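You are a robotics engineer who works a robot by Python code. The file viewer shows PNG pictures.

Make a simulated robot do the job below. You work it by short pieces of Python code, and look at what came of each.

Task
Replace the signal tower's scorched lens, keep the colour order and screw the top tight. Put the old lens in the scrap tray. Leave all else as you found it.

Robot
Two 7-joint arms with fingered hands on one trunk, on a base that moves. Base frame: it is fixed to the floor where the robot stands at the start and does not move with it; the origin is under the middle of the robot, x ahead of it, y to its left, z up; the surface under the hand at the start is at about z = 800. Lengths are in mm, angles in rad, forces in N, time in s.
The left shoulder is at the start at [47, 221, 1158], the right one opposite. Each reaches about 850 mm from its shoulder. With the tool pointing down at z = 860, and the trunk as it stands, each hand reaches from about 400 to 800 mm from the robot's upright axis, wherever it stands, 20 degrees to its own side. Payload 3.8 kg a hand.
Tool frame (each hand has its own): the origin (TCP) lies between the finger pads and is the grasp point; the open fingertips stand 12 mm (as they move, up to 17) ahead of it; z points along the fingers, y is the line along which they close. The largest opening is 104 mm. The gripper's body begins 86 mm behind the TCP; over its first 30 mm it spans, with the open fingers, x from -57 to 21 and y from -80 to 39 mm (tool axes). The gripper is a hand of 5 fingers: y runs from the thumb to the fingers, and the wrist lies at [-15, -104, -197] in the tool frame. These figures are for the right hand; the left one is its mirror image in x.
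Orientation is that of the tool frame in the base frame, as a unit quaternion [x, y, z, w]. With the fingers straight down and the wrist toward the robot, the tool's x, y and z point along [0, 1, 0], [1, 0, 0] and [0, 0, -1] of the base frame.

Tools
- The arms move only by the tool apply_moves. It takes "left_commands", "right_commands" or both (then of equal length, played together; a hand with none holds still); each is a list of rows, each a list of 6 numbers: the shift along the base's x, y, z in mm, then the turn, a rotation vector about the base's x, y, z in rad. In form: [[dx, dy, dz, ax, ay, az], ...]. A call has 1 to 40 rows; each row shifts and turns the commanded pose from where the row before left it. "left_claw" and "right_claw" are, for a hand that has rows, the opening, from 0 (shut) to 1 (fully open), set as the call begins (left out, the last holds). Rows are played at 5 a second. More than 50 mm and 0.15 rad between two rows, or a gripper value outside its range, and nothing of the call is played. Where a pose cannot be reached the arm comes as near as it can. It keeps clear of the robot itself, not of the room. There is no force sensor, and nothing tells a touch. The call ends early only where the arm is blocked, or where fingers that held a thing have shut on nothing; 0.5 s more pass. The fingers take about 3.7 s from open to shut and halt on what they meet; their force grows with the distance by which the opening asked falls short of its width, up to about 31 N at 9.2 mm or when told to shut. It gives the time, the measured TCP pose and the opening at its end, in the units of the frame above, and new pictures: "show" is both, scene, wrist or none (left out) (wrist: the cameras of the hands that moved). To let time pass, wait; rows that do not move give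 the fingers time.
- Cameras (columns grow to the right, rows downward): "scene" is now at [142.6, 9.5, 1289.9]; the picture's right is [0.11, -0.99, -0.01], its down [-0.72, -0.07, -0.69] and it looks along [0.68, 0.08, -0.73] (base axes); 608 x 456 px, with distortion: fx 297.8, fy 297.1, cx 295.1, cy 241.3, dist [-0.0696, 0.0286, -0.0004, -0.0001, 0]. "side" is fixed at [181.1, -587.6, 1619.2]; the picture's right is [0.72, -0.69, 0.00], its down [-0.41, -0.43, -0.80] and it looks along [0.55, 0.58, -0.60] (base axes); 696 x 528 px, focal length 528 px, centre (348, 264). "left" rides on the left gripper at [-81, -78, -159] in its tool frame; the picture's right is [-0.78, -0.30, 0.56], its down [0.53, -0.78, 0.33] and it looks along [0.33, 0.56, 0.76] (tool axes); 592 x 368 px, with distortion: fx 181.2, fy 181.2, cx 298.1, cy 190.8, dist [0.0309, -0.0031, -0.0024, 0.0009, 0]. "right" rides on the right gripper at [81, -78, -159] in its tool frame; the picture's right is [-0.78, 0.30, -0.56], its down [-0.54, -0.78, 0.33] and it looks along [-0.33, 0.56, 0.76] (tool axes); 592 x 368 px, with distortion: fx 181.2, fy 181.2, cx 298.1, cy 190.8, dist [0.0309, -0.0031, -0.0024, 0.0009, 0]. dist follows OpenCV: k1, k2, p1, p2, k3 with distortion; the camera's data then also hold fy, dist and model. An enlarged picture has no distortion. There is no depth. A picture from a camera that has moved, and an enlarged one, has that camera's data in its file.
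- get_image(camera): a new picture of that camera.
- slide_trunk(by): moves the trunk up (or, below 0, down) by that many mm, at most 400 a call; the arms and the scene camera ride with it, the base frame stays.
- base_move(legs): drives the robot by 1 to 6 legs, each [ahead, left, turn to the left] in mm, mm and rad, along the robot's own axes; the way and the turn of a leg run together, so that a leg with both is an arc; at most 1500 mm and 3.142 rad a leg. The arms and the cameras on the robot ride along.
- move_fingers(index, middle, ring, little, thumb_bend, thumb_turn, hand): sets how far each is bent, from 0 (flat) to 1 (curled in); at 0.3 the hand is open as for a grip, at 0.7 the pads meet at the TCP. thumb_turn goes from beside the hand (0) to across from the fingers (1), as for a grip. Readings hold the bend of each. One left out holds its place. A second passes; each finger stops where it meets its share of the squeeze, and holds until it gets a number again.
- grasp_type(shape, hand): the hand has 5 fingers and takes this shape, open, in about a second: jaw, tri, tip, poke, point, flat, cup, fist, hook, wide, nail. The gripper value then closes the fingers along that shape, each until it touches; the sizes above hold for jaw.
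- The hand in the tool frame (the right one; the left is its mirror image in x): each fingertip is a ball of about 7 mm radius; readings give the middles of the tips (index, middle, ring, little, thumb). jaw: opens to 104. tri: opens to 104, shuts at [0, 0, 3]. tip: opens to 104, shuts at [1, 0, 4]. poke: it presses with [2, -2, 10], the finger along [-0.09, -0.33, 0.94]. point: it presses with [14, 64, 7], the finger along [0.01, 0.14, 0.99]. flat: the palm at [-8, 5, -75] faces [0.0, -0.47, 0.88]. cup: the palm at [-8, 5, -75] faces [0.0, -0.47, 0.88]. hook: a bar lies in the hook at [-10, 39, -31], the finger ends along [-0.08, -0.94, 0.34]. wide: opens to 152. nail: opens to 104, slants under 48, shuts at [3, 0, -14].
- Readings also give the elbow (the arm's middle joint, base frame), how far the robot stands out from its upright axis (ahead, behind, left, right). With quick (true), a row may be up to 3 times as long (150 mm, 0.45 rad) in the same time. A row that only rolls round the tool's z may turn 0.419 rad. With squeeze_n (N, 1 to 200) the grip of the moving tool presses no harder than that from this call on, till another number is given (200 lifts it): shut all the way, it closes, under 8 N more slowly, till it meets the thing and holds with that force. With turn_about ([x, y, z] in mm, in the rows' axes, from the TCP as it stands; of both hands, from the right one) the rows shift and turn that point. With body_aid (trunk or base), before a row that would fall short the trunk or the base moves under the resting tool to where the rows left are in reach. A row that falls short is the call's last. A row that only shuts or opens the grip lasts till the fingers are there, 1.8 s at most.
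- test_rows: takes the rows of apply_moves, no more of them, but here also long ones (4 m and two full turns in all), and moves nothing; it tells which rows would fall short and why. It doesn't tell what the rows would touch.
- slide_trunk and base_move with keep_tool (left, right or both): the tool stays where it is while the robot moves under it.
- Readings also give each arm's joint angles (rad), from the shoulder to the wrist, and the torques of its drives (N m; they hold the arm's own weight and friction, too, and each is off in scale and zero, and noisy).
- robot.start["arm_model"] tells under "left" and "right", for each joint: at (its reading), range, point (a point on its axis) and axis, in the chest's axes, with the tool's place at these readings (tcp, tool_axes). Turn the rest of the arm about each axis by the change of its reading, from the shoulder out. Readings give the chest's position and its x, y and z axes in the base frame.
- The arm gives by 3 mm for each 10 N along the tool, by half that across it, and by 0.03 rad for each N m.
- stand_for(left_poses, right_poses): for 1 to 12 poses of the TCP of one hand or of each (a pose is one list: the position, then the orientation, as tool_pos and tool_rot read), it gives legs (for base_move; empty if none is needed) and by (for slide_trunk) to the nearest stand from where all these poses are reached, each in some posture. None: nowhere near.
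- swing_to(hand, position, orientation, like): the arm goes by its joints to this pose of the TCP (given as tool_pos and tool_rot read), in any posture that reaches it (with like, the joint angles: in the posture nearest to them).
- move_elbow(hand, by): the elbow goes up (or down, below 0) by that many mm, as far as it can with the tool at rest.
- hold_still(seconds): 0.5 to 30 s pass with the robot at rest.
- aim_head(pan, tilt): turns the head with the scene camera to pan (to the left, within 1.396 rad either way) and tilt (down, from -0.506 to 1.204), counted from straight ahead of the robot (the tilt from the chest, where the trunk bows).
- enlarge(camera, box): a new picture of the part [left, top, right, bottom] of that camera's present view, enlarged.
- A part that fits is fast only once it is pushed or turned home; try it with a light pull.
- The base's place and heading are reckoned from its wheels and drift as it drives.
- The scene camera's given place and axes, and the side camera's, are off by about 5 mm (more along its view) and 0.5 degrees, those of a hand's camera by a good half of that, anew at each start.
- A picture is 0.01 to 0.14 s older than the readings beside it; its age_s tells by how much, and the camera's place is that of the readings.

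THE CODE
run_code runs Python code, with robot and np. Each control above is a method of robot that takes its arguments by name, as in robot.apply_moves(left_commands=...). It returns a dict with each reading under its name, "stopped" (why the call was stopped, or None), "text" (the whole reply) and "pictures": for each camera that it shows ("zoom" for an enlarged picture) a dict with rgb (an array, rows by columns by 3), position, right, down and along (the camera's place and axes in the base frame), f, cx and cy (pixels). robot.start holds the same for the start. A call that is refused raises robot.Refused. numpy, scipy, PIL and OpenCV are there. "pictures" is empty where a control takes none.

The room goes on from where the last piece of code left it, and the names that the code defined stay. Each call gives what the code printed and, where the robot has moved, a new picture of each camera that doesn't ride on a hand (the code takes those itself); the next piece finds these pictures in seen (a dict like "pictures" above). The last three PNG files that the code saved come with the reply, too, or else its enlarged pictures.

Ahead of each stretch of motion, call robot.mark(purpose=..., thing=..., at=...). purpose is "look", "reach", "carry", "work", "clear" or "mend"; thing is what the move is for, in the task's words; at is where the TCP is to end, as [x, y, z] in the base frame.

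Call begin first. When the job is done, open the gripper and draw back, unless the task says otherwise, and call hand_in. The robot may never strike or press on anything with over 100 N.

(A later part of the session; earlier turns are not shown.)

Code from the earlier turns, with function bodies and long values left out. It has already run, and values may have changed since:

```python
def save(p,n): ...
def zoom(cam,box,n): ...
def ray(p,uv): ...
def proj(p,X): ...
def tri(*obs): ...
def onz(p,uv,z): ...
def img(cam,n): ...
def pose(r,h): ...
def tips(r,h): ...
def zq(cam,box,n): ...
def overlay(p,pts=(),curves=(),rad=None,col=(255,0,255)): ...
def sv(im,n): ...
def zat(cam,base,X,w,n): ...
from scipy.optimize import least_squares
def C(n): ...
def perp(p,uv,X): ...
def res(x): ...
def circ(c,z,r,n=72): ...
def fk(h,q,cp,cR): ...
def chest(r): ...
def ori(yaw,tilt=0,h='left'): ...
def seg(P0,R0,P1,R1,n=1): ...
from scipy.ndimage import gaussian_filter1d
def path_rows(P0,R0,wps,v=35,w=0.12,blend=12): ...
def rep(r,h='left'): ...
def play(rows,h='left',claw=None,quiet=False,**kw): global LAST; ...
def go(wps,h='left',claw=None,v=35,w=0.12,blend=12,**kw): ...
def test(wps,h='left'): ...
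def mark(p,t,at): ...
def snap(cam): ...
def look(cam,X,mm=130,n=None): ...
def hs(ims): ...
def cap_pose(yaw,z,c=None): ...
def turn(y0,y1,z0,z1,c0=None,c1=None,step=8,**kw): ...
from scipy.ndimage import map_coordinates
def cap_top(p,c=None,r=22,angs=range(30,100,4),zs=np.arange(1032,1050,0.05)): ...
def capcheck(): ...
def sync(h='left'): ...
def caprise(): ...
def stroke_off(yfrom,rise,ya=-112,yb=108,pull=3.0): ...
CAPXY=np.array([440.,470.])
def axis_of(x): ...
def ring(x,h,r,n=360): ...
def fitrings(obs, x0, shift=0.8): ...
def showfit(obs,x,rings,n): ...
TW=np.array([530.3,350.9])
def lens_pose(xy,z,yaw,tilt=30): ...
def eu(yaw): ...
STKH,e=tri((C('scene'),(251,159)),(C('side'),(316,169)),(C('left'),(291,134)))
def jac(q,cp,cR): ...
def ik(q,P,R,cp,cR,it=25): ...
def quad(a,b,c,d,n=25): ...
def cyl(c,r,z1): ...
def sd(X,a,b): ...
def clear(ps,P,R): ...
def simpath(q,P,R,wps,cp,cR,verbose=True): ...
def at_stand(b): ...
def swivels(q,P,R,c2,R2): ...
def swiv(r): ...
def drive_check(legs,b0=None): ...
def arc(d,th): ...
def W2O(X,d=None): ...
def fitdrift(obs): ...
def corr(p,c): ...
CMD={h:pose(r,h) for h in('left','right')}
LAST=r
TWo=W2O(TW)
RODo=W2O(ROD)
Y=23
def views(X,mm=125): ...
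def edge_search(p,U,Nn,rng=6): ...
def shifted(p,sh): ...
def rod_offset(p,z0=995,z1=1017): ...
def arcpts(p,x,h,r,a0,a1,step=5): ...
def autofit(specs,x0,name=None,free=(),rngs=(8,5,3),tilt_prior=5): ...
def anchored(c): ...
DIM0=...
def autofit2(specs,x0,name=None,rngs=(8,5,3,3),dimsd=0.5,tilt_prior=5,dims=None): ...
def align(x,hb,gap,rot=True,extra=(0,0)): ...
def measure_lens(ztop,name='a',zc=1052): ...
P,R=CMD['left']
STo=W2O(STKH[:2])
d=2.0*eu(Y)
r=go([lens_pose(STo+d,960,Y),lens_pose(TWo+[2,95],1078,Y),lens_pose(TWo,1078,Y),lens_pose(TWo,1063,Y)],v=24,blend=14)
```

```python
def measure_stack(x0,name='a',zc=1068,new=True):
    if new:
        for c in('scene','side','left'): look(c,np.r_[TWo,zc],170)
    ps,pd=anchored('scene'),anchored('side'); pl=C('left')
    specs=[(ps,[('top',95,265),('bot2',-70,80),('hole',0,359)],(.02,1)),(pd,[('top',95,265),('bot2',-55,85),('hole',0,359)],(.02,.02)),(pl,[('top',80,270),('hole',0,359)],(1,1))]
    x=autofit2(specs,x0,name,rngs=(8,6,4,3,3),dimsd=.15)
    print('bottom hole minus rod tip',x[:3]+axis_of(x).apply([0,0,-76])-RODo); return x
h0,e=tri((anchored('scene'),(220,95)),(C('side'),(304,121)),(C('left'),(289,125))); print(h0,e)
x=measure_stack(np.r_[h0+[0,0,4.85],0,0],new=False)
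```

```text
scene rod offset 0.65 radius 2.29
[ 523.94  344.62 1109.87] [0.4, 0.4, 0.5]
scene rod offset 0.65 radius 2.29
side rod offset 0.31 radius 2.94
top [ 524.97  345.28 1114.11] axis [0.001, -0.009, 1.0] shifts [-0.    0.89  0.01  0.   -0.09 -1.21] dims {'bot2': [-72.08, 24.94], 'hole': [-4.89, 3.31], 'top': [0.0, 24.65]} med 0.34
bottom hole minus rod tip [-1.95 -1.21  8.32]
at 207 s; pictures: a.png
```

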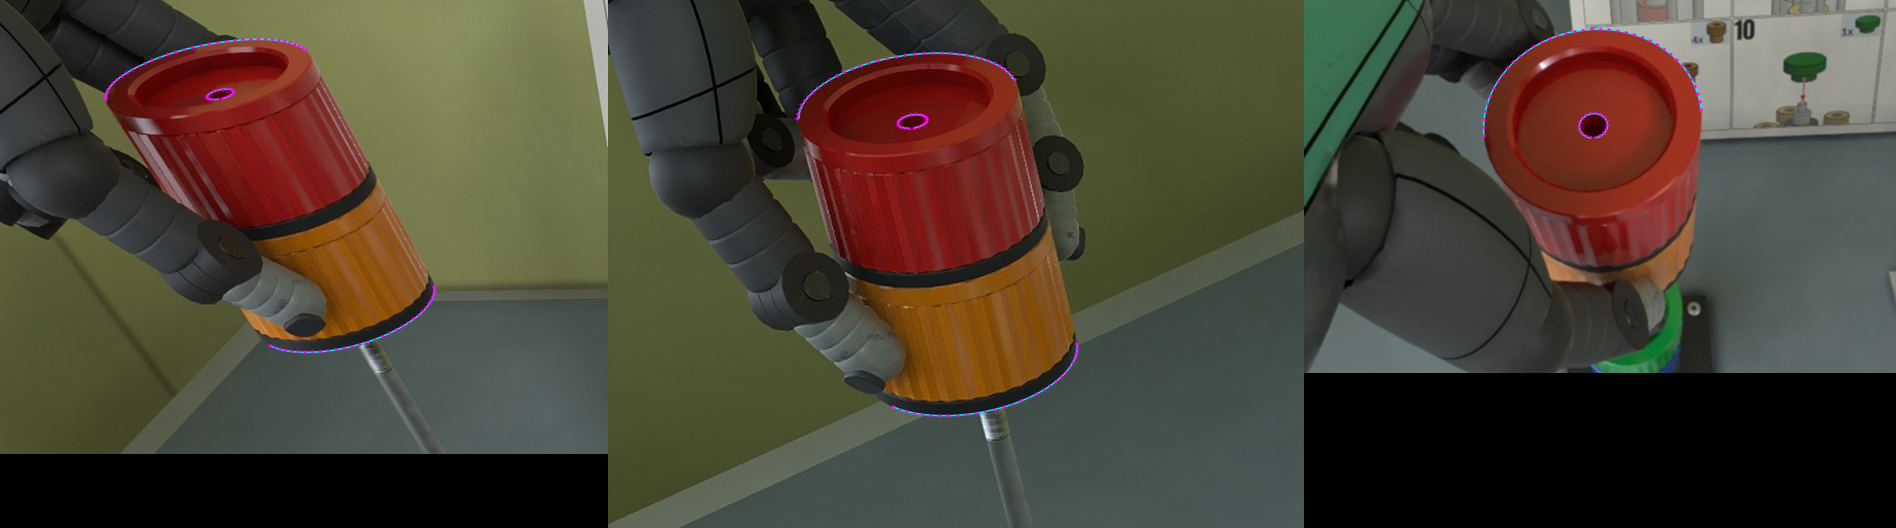

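```python
def rod_profile(p,z0,z1):
    d=RODo-p['position']; l=np.cross([0,0,1],d); l/=np.linalg.norm(l); s=np.arange(-8,8.01,.1); im=np.asarray(p['rgb']).astype(float); A=[]
    for z in np.arange(z0,z1,.25):
        U=proj(p,np.r_[RODo[:2],z]+s[:,None]*l)
        if U[:,1].max()<im.shape[0]-2: A.append(np.stack([map_coordinates(im[:,:,c],[U[:,1],U[:,0]],order=1) for c in range(3)],1))
    return s,np.mean(A,0),l
def rod_offset(p,z0=992,z1=1012,show=False):
    s,A,l=rod_profile(p,z0,z1); G=gaussian_filter1d(A,1.5,axis=0,order=1); G=np.hstack([G,3*(G[:,:1]-G[:,1:2]),3*(G[:,:1]-G[:,2:])]); g=np.linalg.norm(G,axis=1)
    if show: print([(round(a,1),int(b[0]),int(b[1])) for a,b in zip(s[30:140:4],A[30:140:4])])
    best=max((g[i]*g[i+w],(s[i]+s[i+w])/2,w/20) for w in range(56,63) for i in range(len(s)-w)); return best[1],best[2],l
print(rod_offset(C('scene'),show=True)[:2],rod_offset(C('scene'),1021,1026)[:2],rod_offset(C('side'),show=True)[:2])
x=measure_stack(x[:5],new=False)
```

```text
[(np.float64(-5.0), 79, 90), (np.float64(-4.6), 79, 90), (np.float64(-4.2), 79, 90), (np.float64(-3.8), 79, 90), (np.float64(-3.4), 79, 90), (np.float64(-3.0), 79, 90), (np.float64(-2.6), 79, 90), (np.float64(-2.2), 79, 90), (np.float64(-1.8), 80, 90), (np.float64(-1.4), 90, 97), (np.float64(-1.0), 90, 94), (np.float64(-0.6), 86, 90), (np.float64(-0.2), 82, 86), (np.float64(0.2), 79, 82), (np.float64(0.6), 76, 79), (np.float64(1.0), 73, 76), (np.float64(1.4), 71, 74), (np.float64(1.8), 70, 74), (np.float64(2.2), 73, 78), (np.float64(2.6), 82, 88), (np.float64(3.0), 94, 101), (np.float64(3.4), 106, 113), (np.float64(3.8), 106, 114), (np.float64(4.2), 94, 102), (np.float64(4.6), 80, 89), (np.float64(5.0), 78, 88), (np.float64(5.4), 78, 89), (np.float64(5.8), 78, 89)]
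[(np.float64(-5.0), 69, 82), (np.float64(-4.6), 69, 82), (np.float64(-4.2), 69, 82), (np.float64(-3.8), 69, 82), (np.float64(-3.4), 69, 82), (np.float64(-3.0), 69, 81), (np.float64(-2.6), 77, 87), (np.float64(-2.2), 85, 93), (np.float64(-1.8), 82, 89), (np.float64(-1.4), 78, 85), (np.float64(-1.0), 77, 84), (np.float64(-0.6), 74, 81), (np.float64(-0.2), 71, 77), (np.float64(0.2), 69, 74), (np.float64(0.6), 66, 71), (np.float64(1.0), 64, 69), (np.float64(1.4), 63, 69), (np.float64(1.8), 65, 72), (np.float64(2.2), 70, 78), (np.float64(2.6), 82, 91), (np.float64(3.0), 91, 102), (np.float64(3.4), 72, 85), (np.float64(3.8), 69, 82), (np.float64(4.2), 70, 83), (np.float64(4.6), 70, 83), (np.float64(5.0), 70, 83), (np.float64(5.4), 70, 82), (np.float64(5.8), 70, 83)]
(np.float64(1.3499999999999668), 2.95) (np.float64(1.1999999999999673), 2.8) (np.float64(0.34999999999997033), 2.95)
scene rod offset 1.35 radius 2.9
side rod offset 0.3 radius 2.95
top [ 524.5   343.89 1114.92] axis [0.002, -0.008, 1.0] shifts [-0.01  0.61  0.01  0.    1.09 -0.95] dims {'bot2': [-72.0, 24.88], 'hole': [-4.95, 3.3], 'top': [0.0, 24.52]} med 0.36
bottom hole minus rod tip [-2.5  -2.68  9.12]
at 207 s; pictures: a.png
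```

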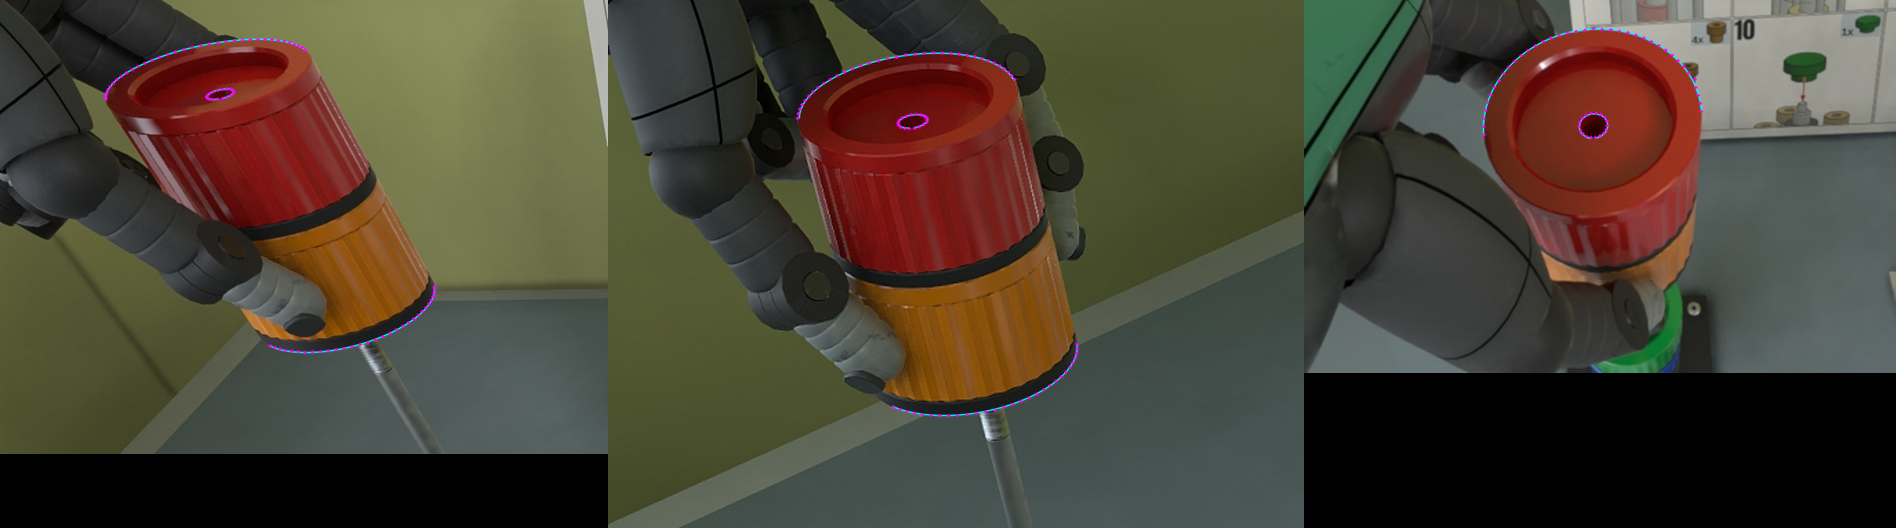

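```python
r=go([align(x,-76,2.5)],v=5)
x=measure_stack(np.r_[RODo[:2],1108.3,0,0],zc=1062)
```

```text
t 208.1 stop None P [ 528.9  351.4 1058.3] err [-0.87 -0.77 -1.07] rot err deg [-0.08  0.21  0.16] w 36.8
  q [0.934, 1.721, -0.681, 1.97, 1.576, -0.852, 0.974] tq [7.59, 8.65, 8.46, -0.63, -0.13, 1.07, -0.01] elbow [73.5, 493.6, 1191.9]
  tips [[-8.2, 25.0, 4.4], [8.7, 24.9, 3.8], [25.1, -5.9, -64.6], [37.0, -6.3, -70.9], [-0.2, -32.5, 3.8]] chest [17.6, -15.8, 1162.7]
  ! left joints allow a turn about the tool's z of [2.443, -2.793]
scene rod offset 1.3 radius 2.9
side rod offset 0.25 radius 2.9
top [ 528.43  346.82 1107.84] axis [0.007, 0.011, 1.0] shifts [-0.01  0.42  0.01  0.    1.97  0.41] dims {'bot2': [-71.89, 24.81], 'hole': [-4.88, 3.29], 'top': [0.0, 24.59]} med 0.31
bottom hole minus rod tip [ 1.02 -1.19  2.05]
at 208 s; pictures: scene, side, a.png
```

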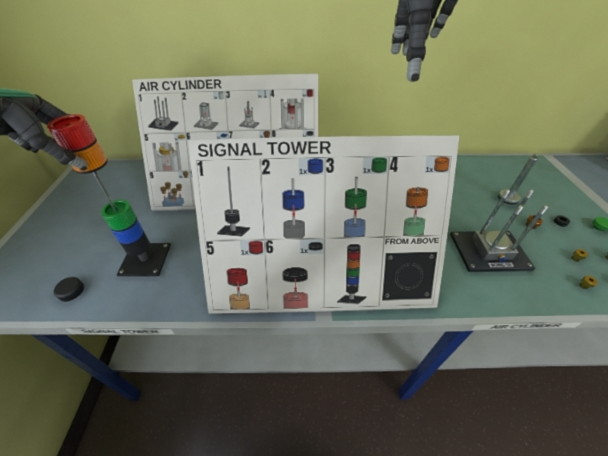

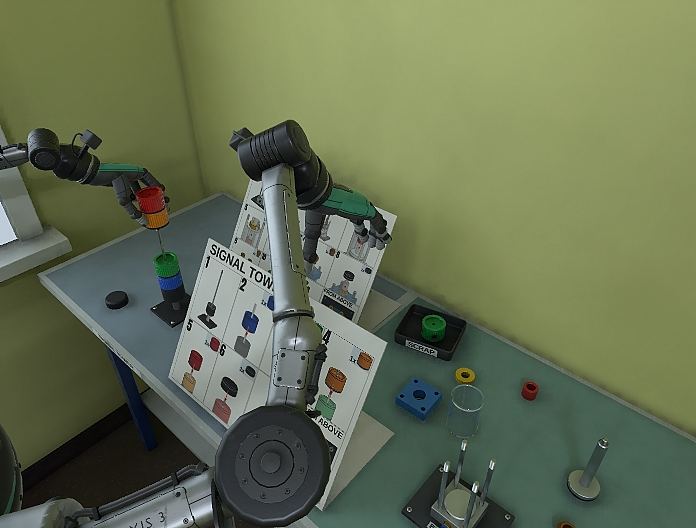

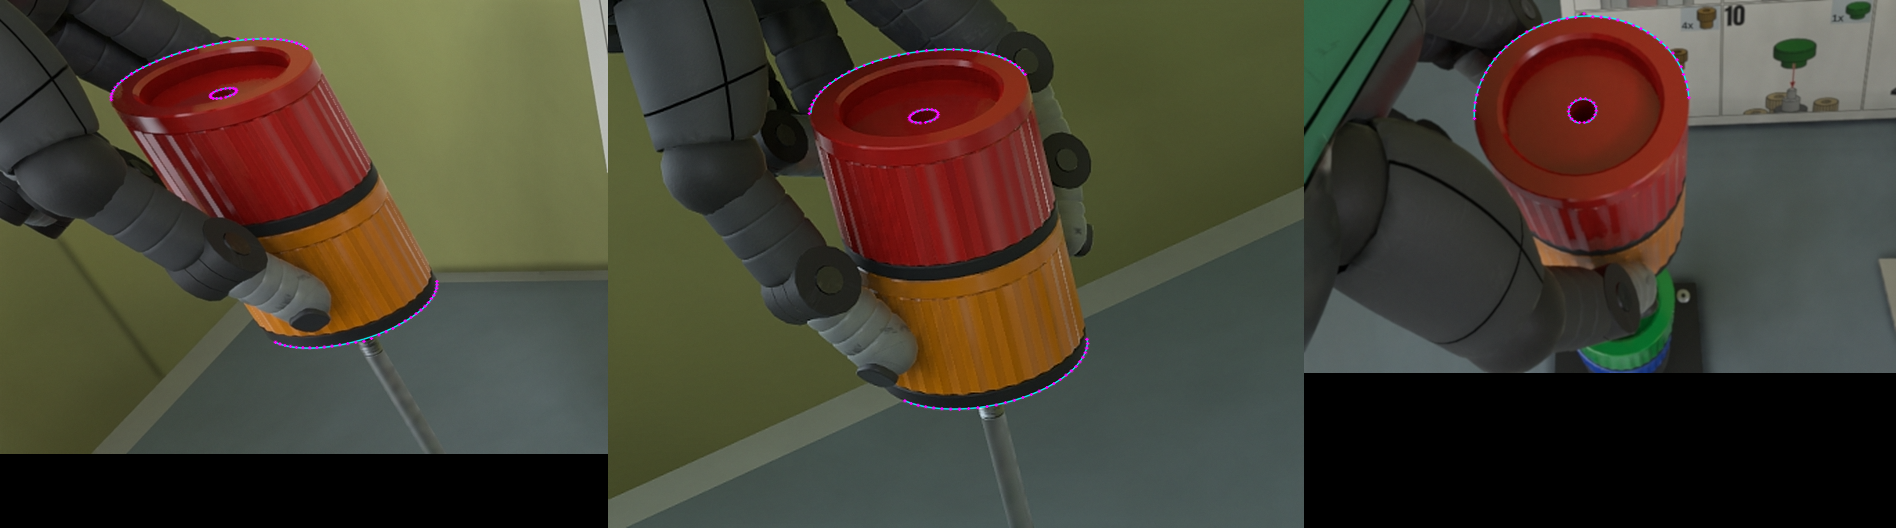

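```python
r=play([[-0.85,1.0,-0.7,0,0,0],[0,0,-1.3,0,0,0],[0,0,-2,0,0,0],[0,0,-2,0,0,0],[0,0,-2,0,0,0]])
x=measure_stack(np.r_[RODo[:2]+[.5,.5],1099.8,0,0],zc=1055)
```

```text
t 209.6 stop None P [ 527.9  354.1 1051.9] err [-1.02  0.93  0.53] rot err deg [-0.11  0.22  0.25] w 36.7
  q [0.925, 1.731, -0.7, 1.976, 1.574, -0.822, 0.972] tq [6.94, 8.31, 8.53, -0.47, -0.19, 1.11, -0.05] elbow [66.0, 493.4, 1195.3]
  tips [[-8.2, 25.0, 4.4], [8.7, 24.9, 3.8], [25.1, -5.9, -64.6], [37.0, -6.3, -70.9], [-0.2, -32.5, 3.8]] chest [17.5, -15.8, 1162.7]
  ! left joints allow a turn about the tool's z of [2.618, -2.793]
scene rod offset 1.3 radius 2.9
side rod offset 0.3 radius 2.95
top [ 527.04  348.61 1100.69] axis [0.001, 0.011, 1.0] shifts [-0.01  0.39  0.01  0.    1.11  0.45] dims {'bot2': [-71.89, 24.83], 'hole': [-4.91, 3.28], 'top': [0.0, 24.53]} med 0.33
bottom hole minus rod tip [ 0.09  0.61 -5.11]
at 210 s; pictures: scene, side, a.png
```

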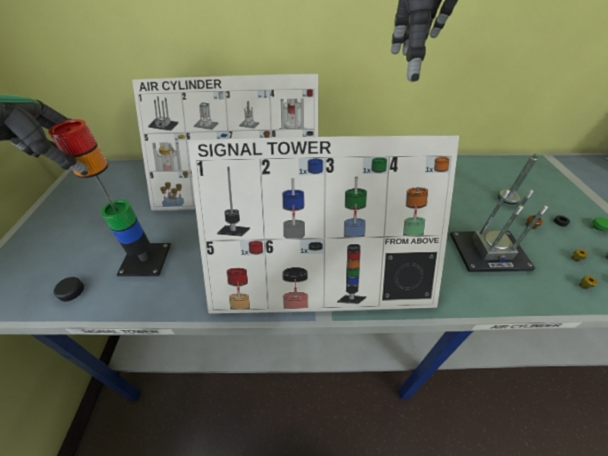

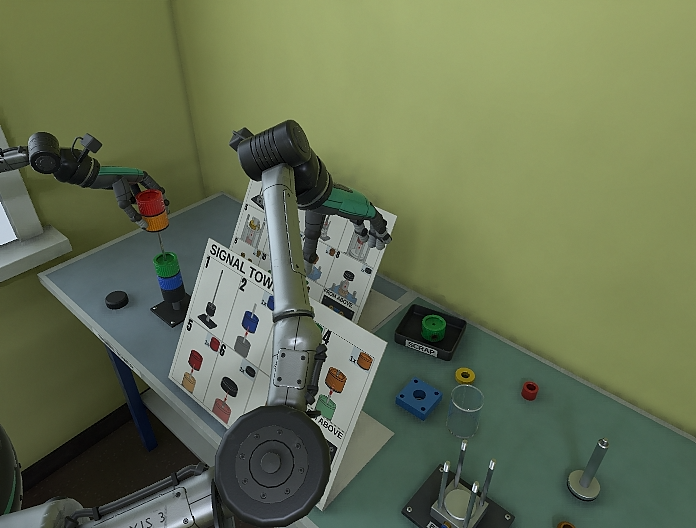

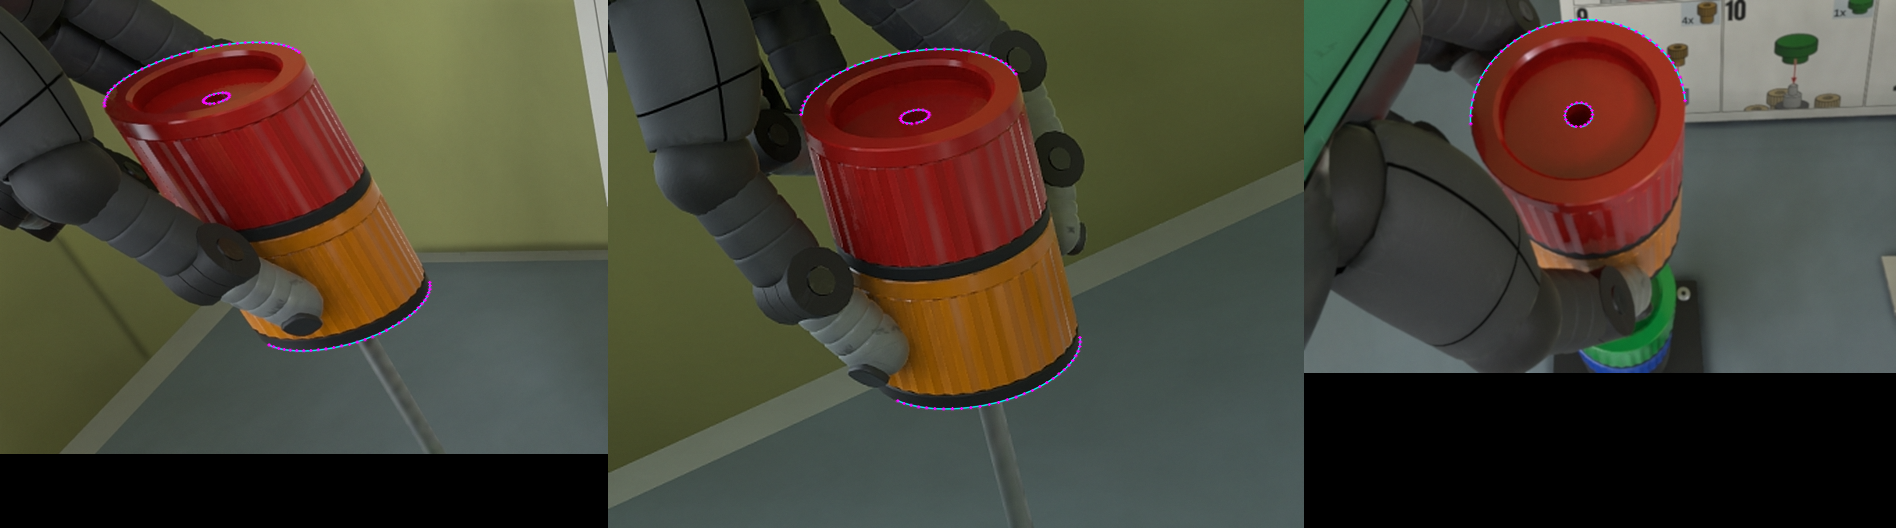

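```python
P,R=CMD['left']; P=P+[0,-0.6,0]
r=go([(P+[0,0,-34.5],R)],v=7)
x=measure_stack(np.r_[RODo[:2],1066.3,0,0],zc=1020)
if abs(x[2]-1066.2)<1.6:
    mark('work','orange and red lenses',P+[0,0,-84.5])
    r=go([(P+[0,0,-84.5],R)],v=8)
    ims=[]
    for c in('scene','side','left'):
        p=look(c,np.r_[TWo,985],170); ims.append(overlay(p,[],[circ(TWo,1018.5,24.6)]))
    sv(hs(ims),'b')
```

```text
t 211.3 stop None P [ 527.2  351.2 1014.1] err [-1.72 -1.37 -2.77] rot err deg [-0.11  0.22  0.25] w 36.7
  q [0.878, 1.744, -0.766, 1.995, 1.52, -0.712, 1.002] tq [6.53, 8.48, 8.13, 0.79, 0.1, 0.84, -0.03] elbow [66.0, 493.4, 1195.3]
  tips [[-8.2, 25.0, 4.4], [8.7, 24.9, 3.8], [25.1, -5.9, -64.6], [37.0, -6.3, -70.9], [0.8, -30.9, 3.2]] chest [17.7, -15.7, 1162.7]
  ! left joints allow a turn about the tool's z of [0.349, -2.618]
scene rod offset 2.5 radius 3.1
side rod offset 0.1 radius 3.1
top [ 526.21  344.54 1066.09] axis [0.004, 0.007, 1.0] shifts [-0.01 -0.17  0.02  0.01  3.78 -1.06] dims {'bot2': [-71.7, 24.69], 'hole': [-5.09, 3.28], 'top': [0.0, 24.26]} med 0.38
bottom hole minus rod tip [ -0.96  -3.2  -39.71]
t 213.4 stop None P [526.6 351.6 967.8] err [-2.32 -0.97  0.93] rot err deg [-0.04 -0.13  0.18] w 36.3
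  q [0.815, 1.735, -0.845, 1.998, 1.422, -0.583, 1.052] tq [4.28, 8.01, 5.68, 1.99, 0.27, 0.02, -0.11] elbow [71.7, 494.4, 1191.3]
  tips [[-9.1, 25.0, 3.8], [8.5, 24.7, 4.2], [25.1, -5.9, -64.6], [37.0, -6.3, -70.9], [0.6, -31.0, 2.7]] chest [17.4, -15.8, 1162.7]
  ! left joints allow a turn about the tool's z of [0.175, -2.443]
at 213 s; pictures: scene, side, a.png, b.png
```

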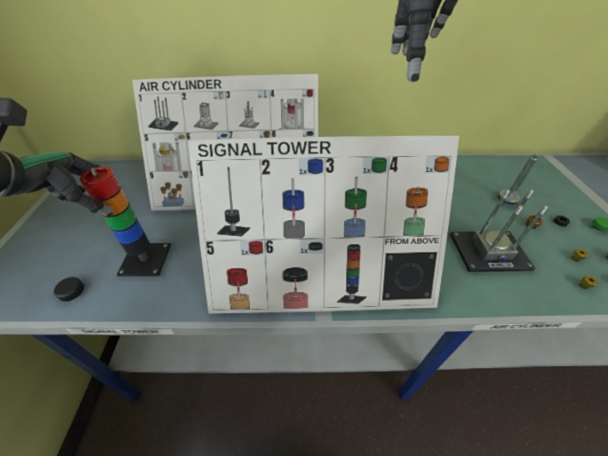

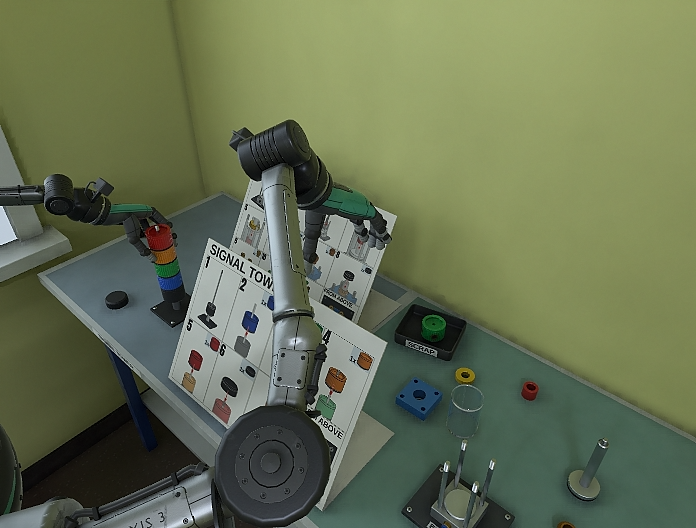

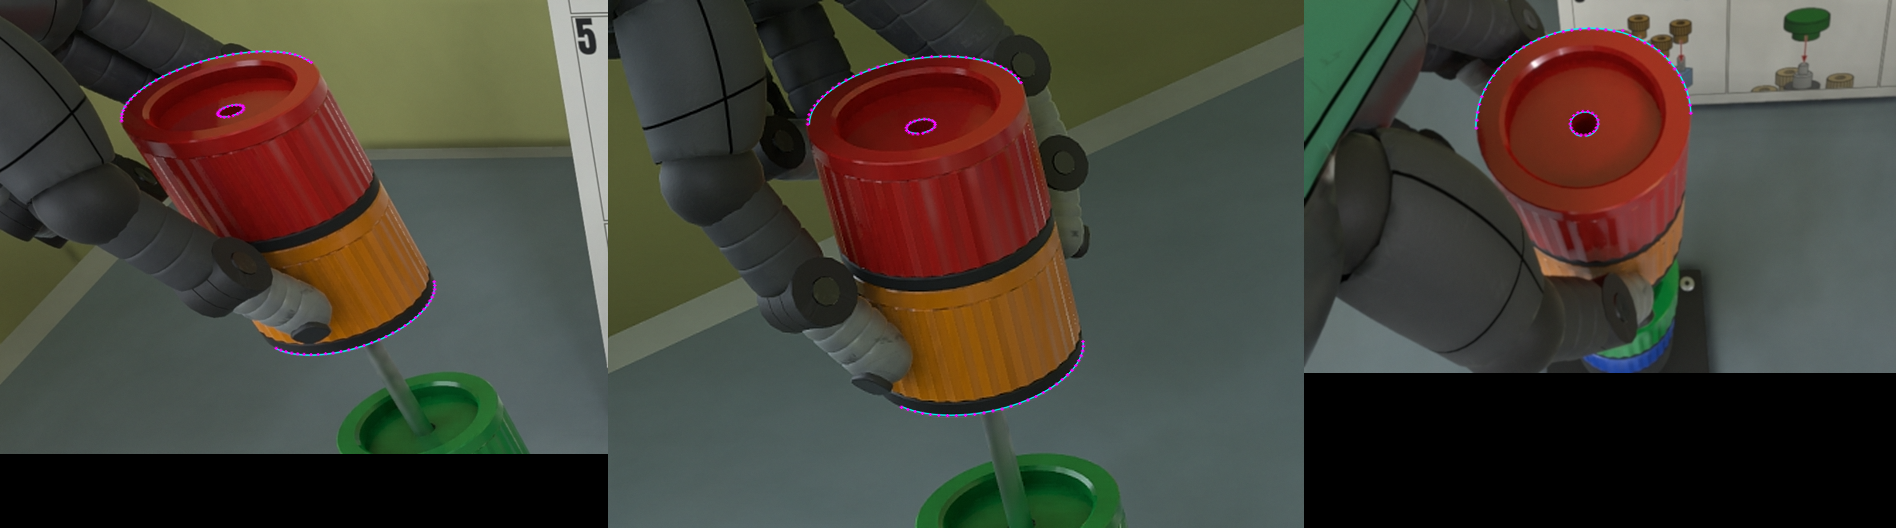

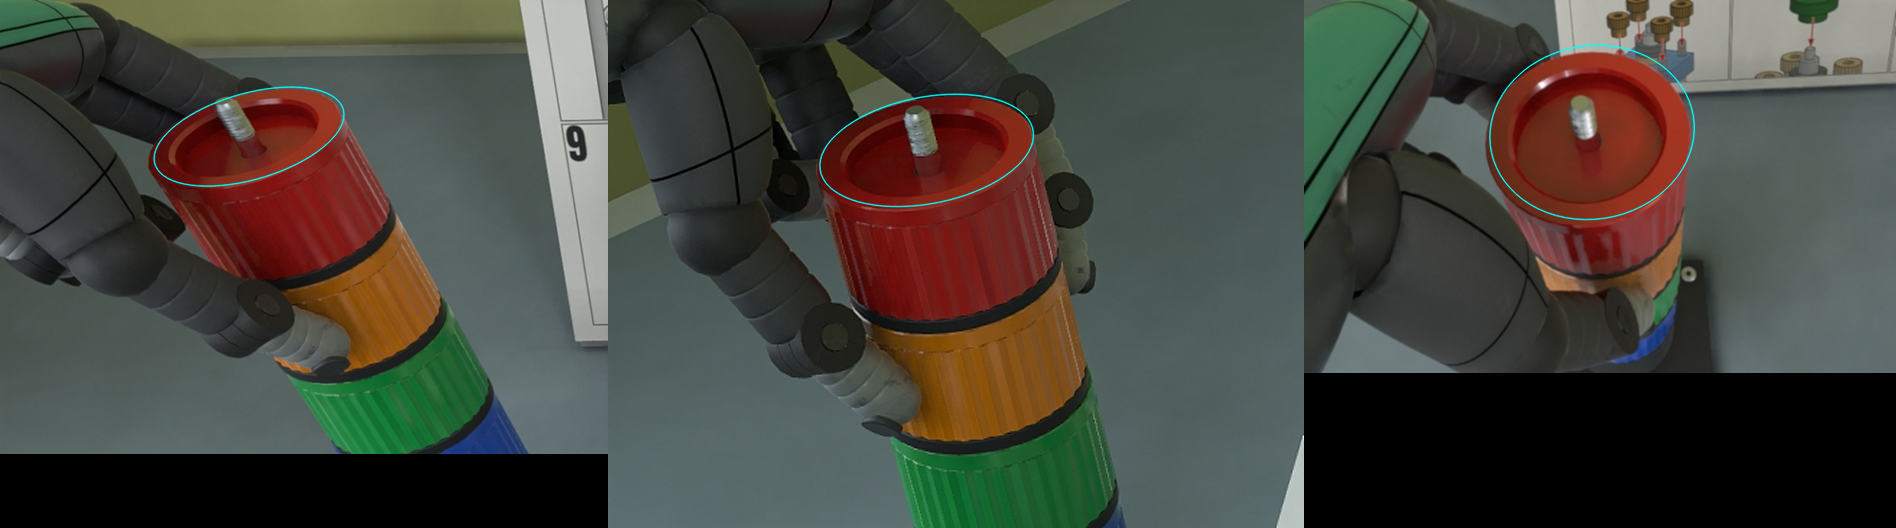

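```python
CPo=W2O(CAPXY+[-1.5,0])
mark('clear','orange and red lenses',lens_pose(TWo+75*eu(Y),970,Y)[0])
r=play([[0]*6],claw=0.72)
CMD['left']=(CMD['left'][0]+[-1.2,-0.3,-1.2],CMD['left'][1])
mark('reach','top of the signal tower',np.r_[CPo,813])
r=go([lens_pose(TWo+80*eu(Y),968,Y),(np.r_[CPo,910],ori(10)),(np.r_[CPo,850],ori(10))],v=28,blend=15)
for c,n in(('scene','a'),('side','b'),('left','c')):
    p=look(c,np.r_[CPo,820],150); sv(overlay(p,tips(LAST,'left')[[0,1,4]],[circ(CPo,817.5,22)]),n)
```

```text
t 215.1 stop None P [526.7 350.9 966. ] err [-2.22 -1.67 -0.87] rot err deg [-0.08  0.21  0.16] w 75.9
  q [0.813, 1.733, -0.846, 1.998, 1.421, -0.586, 1.052] tq [7.32, 9.12, 8.17, -0.19, -0.14, 0.88, -0.04] elbow [73.7, 495.3, 1191.4]
  tips [[-8.0, 44.5, 4.6], [8.4, 45.3, 3.3], [24.9, -7.2, -57.2], [36.9, -8.5, -63.4], [-0.6, -46.5, 2.7]] chest [17.4, -15.8, 1162.7]
  ! left joints allow a turn about the tool's z of [0.175, -2.443]
t 218.0 stop None P [436.  467.1 849.5] err [ 0.43  0.52 -0.5 ] rot err deg [ 0.01 -0.16 -0.18] w 75.9
  q [0.705, 1.88, -1.101, 1.991, 1.094, -0.452, 0.784] tq [5.26, 11.02, 7.14, -0.2, -0.27, 0.45, -0.01] elbow [49.8, 491.1, 1216.3]
  tips [[-8.0, 44.5, 4.6], [8.4, 45.3, 3.3], [25.6, -7.1, -54.7], [36.0, -8.2, -62.1], [-0.6, -46.5, 2.7]] chest [17.3, -15.8, 1163.0]
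  ! left joints allow a turn about the tool's z of [0.0, -2.618]
at 218 s; pictures: scene, side, a.png, b.png, c.png
```

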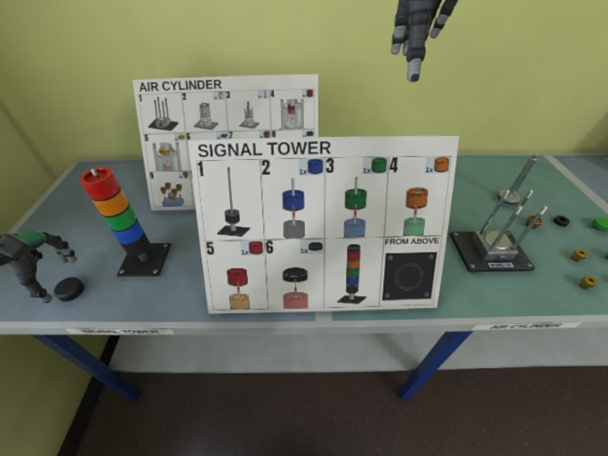

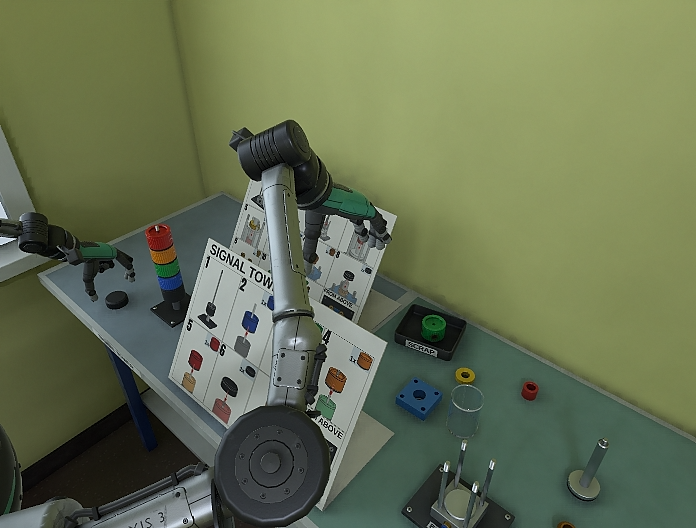

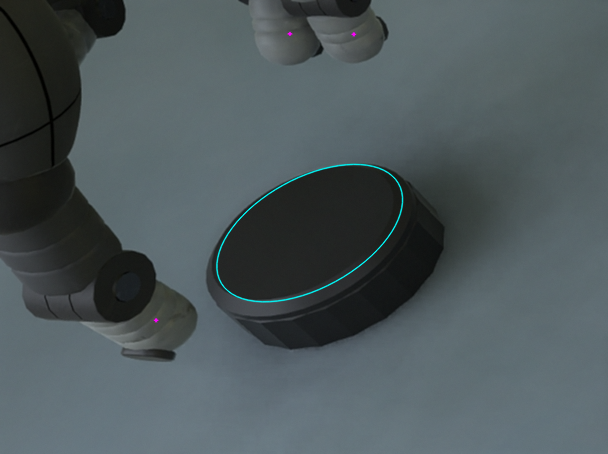

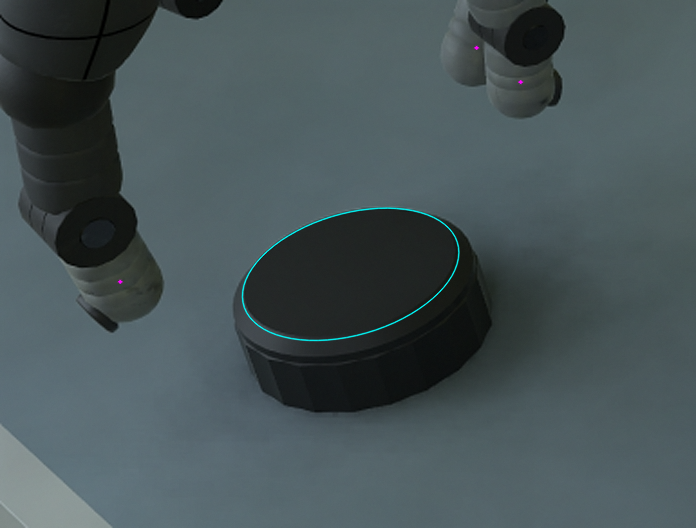

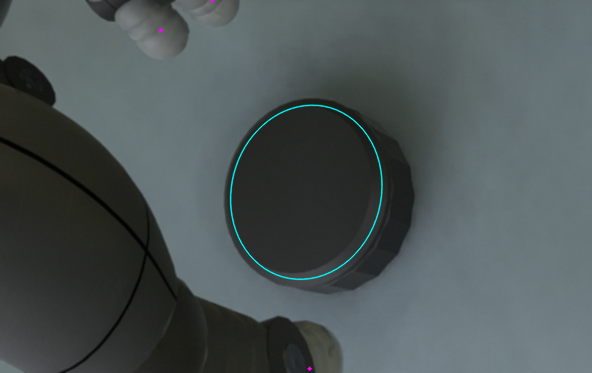

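```python
TWw=TW.copy(); TW=TWo+np.array([-0.8,0.5])
g=CPo+[1.6,1.0]
up=[(np.r_[g,980],ori(10)),(np.r_[g+[15,-15],1066],ori(45)),cap_pose(100,1066,TW),cap_pose(104,1052,TW)]
test([(np.r_[g,813],ori(10))]+up+[cap_pose(y,1034,TW) for y in range(104,-113,-18)]+[cap_pose(y,1034,TW) for y in range(-94,105,18)])
```

```text
every row is in reach
at 218 s; pictures: scene, side
```

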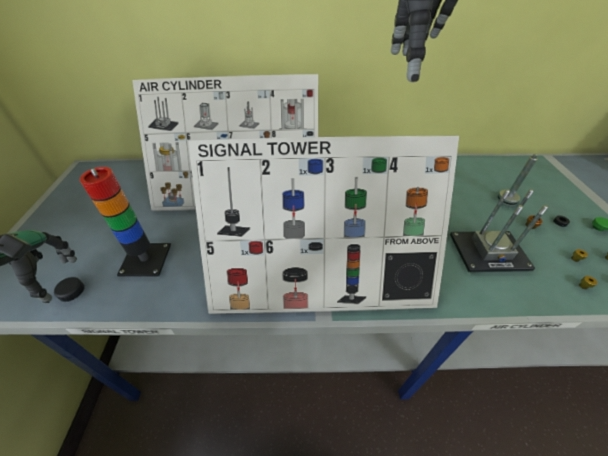

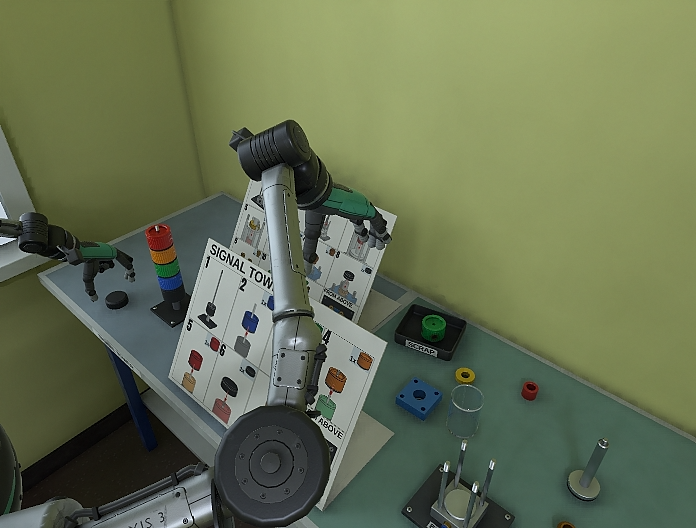

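```python
r=go([(np.r_[g,813],ori(10))],v=12)
r=play([[0]*6],claw=0.0,squeeze_n=200)
if r['left_grip_width']>42: r=play([[0]*6]*2,claw=0.0)
assert 28<LAST['left_grip_width']<45
up[-1]=cap_pose(104,1058,TW)
mark('carry','top of the signal tower',cap_pose(104,1035,TW)[0])
r=go(up,v=32,blend=14)
views(np.r_[TWo,1033],125)
```

```text
t 219.5 stop None P [437.1 466.5 813.3] err [-0.07 -1.08  0.3 ] rot err deg [ 0.01 -0.16 -0.18] w 75.9
  q [0.695, 1.798, -1.161, 1.939, 0.937, -0.421, 0.894] tq [5.99, 10.83, 6.81, 0.36, -0.3, 0.52, 0.01] elbow [62.6, 494.8, 1198.5]
  tips [[-8.0, 44.5, 4.6], [8.4, 45.3, 3.3], [25.6, -7.1, -54.7], [36.0, -8.2, -62.1], [-0.6, -46.5, 2.7]] chest [17.4, -15.8, 1163.0]
  ! left joints allow a turn about the tool's z of [0.0, -2.618]
t 221.7 stop None P [437.2 466.4 813.5] err [ 0.03 -1.18  0.5 ] rot err deg [ 0.01 -0.16 -0.18] w 36.0
  q [0.696, 1.799, -1.161, 1.939, 0.937, -0.421, 0.895] tq [5.66, 10.82, 7.38, 0.1, -0.21, 0.5, -0.05] elbow [62.6, 494.8, 1198.5]
  tips [[-8.0, 25.0, 3.6], [9.8, 26.5, 4.3], [25.2, -6.9, -60.0], [35.5, -6.6, -66.0], [0.4, -28.4, 2.9]] chest [17.3, -15.8, 1163.0]
  ! left joints allow a turn about the tool's z of [0.0, -2.618]
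t 226.6 stop None P [ 529.1  346.8 1057.7] err [ 2.62 -1.42 -0.3 ] rot err deg [ 0.21  0.14 -0.11] w 34.4
  q [-0.59, 2.454, 0.604, 1.543, 1.745, -1.758, 2.311] tq [14.01, 4.42, 5.52, -3.12, -0.61, -0.47, -0.11] elbow [243.1, 371.3, 1321.5]
  tips [[-8.5, 25.1, 4.1], [7.8, 27.3, 4.5], [25.1, -3.9, -64.5], [36.7, -6.7, -70.6], [0.4, -28.4, 2.9]] chest [17.2, -15.9, 1163.5]
  ! left joints allow a turn about the tool's z of [4.189, -0.698]
at 227 s; pictures: scene, side, a.png, b.png, c.png
```

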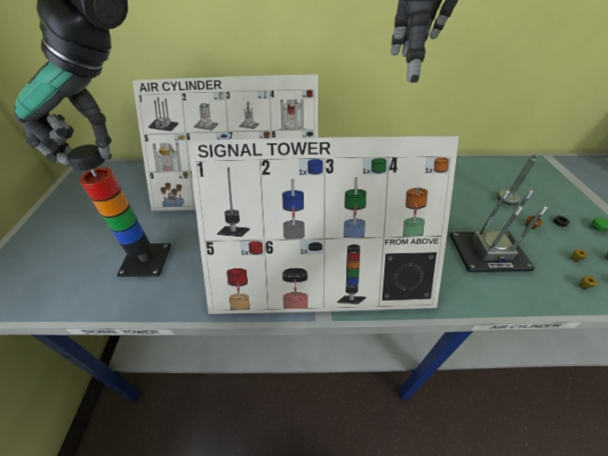

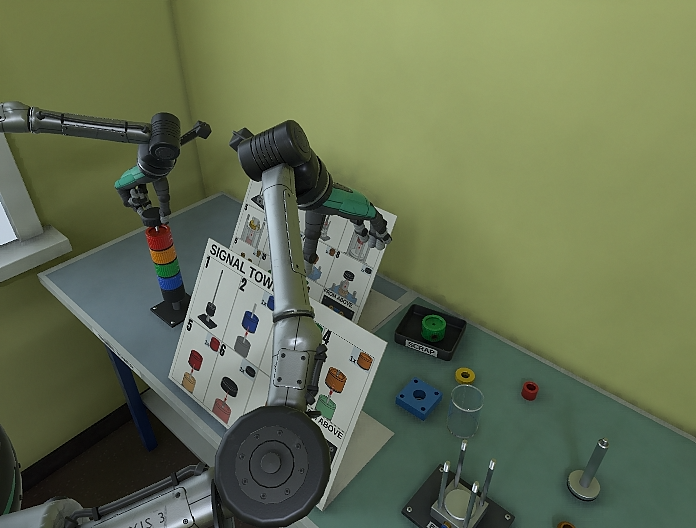

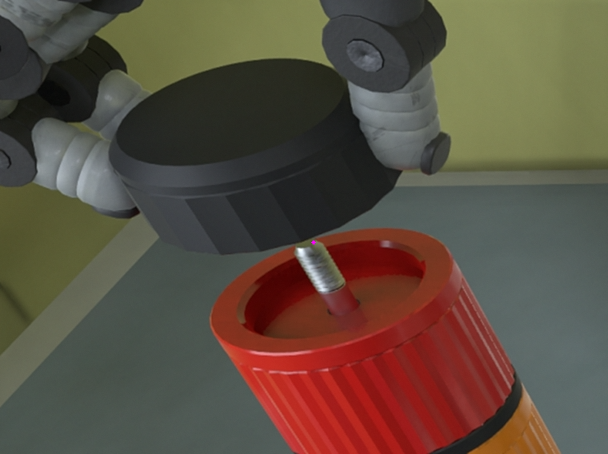

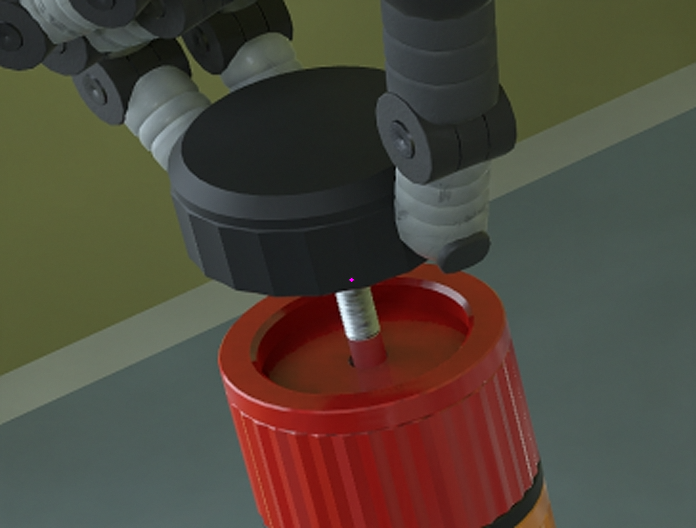

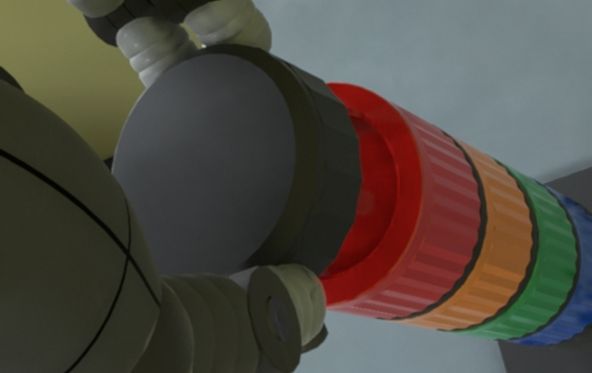

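```python
def anchor_red(c,arcs):
    p=C(c); cen=np.r_[RODo[:2],1018.3]; d=cen-p['position']; d/=np.linalg.norm(d); l=np.cross([0,0,1],d); l/=np.linalg.norm(l); up=np.cross(d,l); az=np.arctan2(-d[1],-d[0]); sh=np.zeros(2)
    def cam(sh): q=dict(p); q['position']=p['position']-sh[0]*l-sh[1]*up; return q
    X=[];X2=[]
    for h,r,a0,a1 in arcs:
        t=az+np.radians(np.arange(a0,a1+.1,4)); f=lambda t:cen+np.stack([r*np.cos(t),r*np.sin(t),np.full(len(t),h)],1); X.append(f(t)); X2.append(f(t+.01))
    X=np.vstack(X);X2=np.vstack(X2)
    for rng in(10,6,3,3):
        U=proj(cam(sh),X); D=proj(cam(sh),X2)-U; N=np.stack([-D[:,1],D[:,0]],1); N/=np.linalg.norm(N,axis=1)[:,None]; V=U+N*np.array([e[0] for e in edge_search(p,U,N,rng)])[:,None]
        s=least_squares(lambda sh:((proj(cam(sh),X)-V)*N).sum(1),sh,loss='soft_l1'); sh=s.x
    print(c,'anchor',sh,'med',round(float(np.median(np.abs(s.fun))),2)); return cam(sh),X
ps,Xs=anchor_red('scene',[(0,24.57,95,150),(0,24.57,225,275)])
pd,Xd=anchor_red('side',[(0,24.57,90,120),(0,24.57,228,272)])
pl,Xl=anchor_red('left',[(0,24.57,65,110),(0,24.57,-75,-65),(-36,24.9,-45,45)])
print('rod in anchored',rod_offset(ps,1021,1026)[:2],rod_offset(pd,1021,1025)[:2])
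sv(hs([overlay(p,list(X)+[RODo]) for p,X in((ps,Xs),(pd,Xd),(pl,Xl))]),'b')
DIM0.update(ctop=(0,22.0),cbot=(-18,24.8))
def capspecs(ps,pd,pl): return [(ps,[('ctop',135,215),('ctop',-80,-10),('cbot',-60,60),('cmid',255,275)],(.1,.2)),(pd,[('ctop',150,225),('ctop',-90,0),('cbot',-60,35),('cmid',250,270)],(.1,.1)),(pl,[('ctop',-40,80),('ctop',125,175),('cbot',-40,45)],(.2,.4))]
x=autofit2(capspecs(ps,pd,pl),np.r_[RODo[:2]+[0.5,-1],1062.3,0,0],'a',rngs=(10,7,5,3,3),dimsd=.4)
print('cap bottom minus rod tip',x[:3]+axis_of(x).apply([0,0,-18])-RODo)
```

```text
scene anchor [1.68 0.15] med 0.31
side anchor [ 0.55 -0.11] med 0.19
left anchor [-1.34  3.07] med 0.23
rod in anchored (np.float64(-0.2000000000000277), 3.0) (np.float64(-0.30000000000002736), 3.0)
top [ 525.54  344.24 1063.28] axis [-0.011, -0.008, 1.0] shifts [-0.03  0.02  0.04  0.02 -0.02 -0.24] dims {'cbot': [-18.93, 24.41], 'cmid': [-3.06, 24.46], 'ctop': [0.0, 21.42]} med 0.32
cap bottom minus rod tip [-1.13 -2.81 15.48]
at 227 s; pictures: b.png, a.png
```

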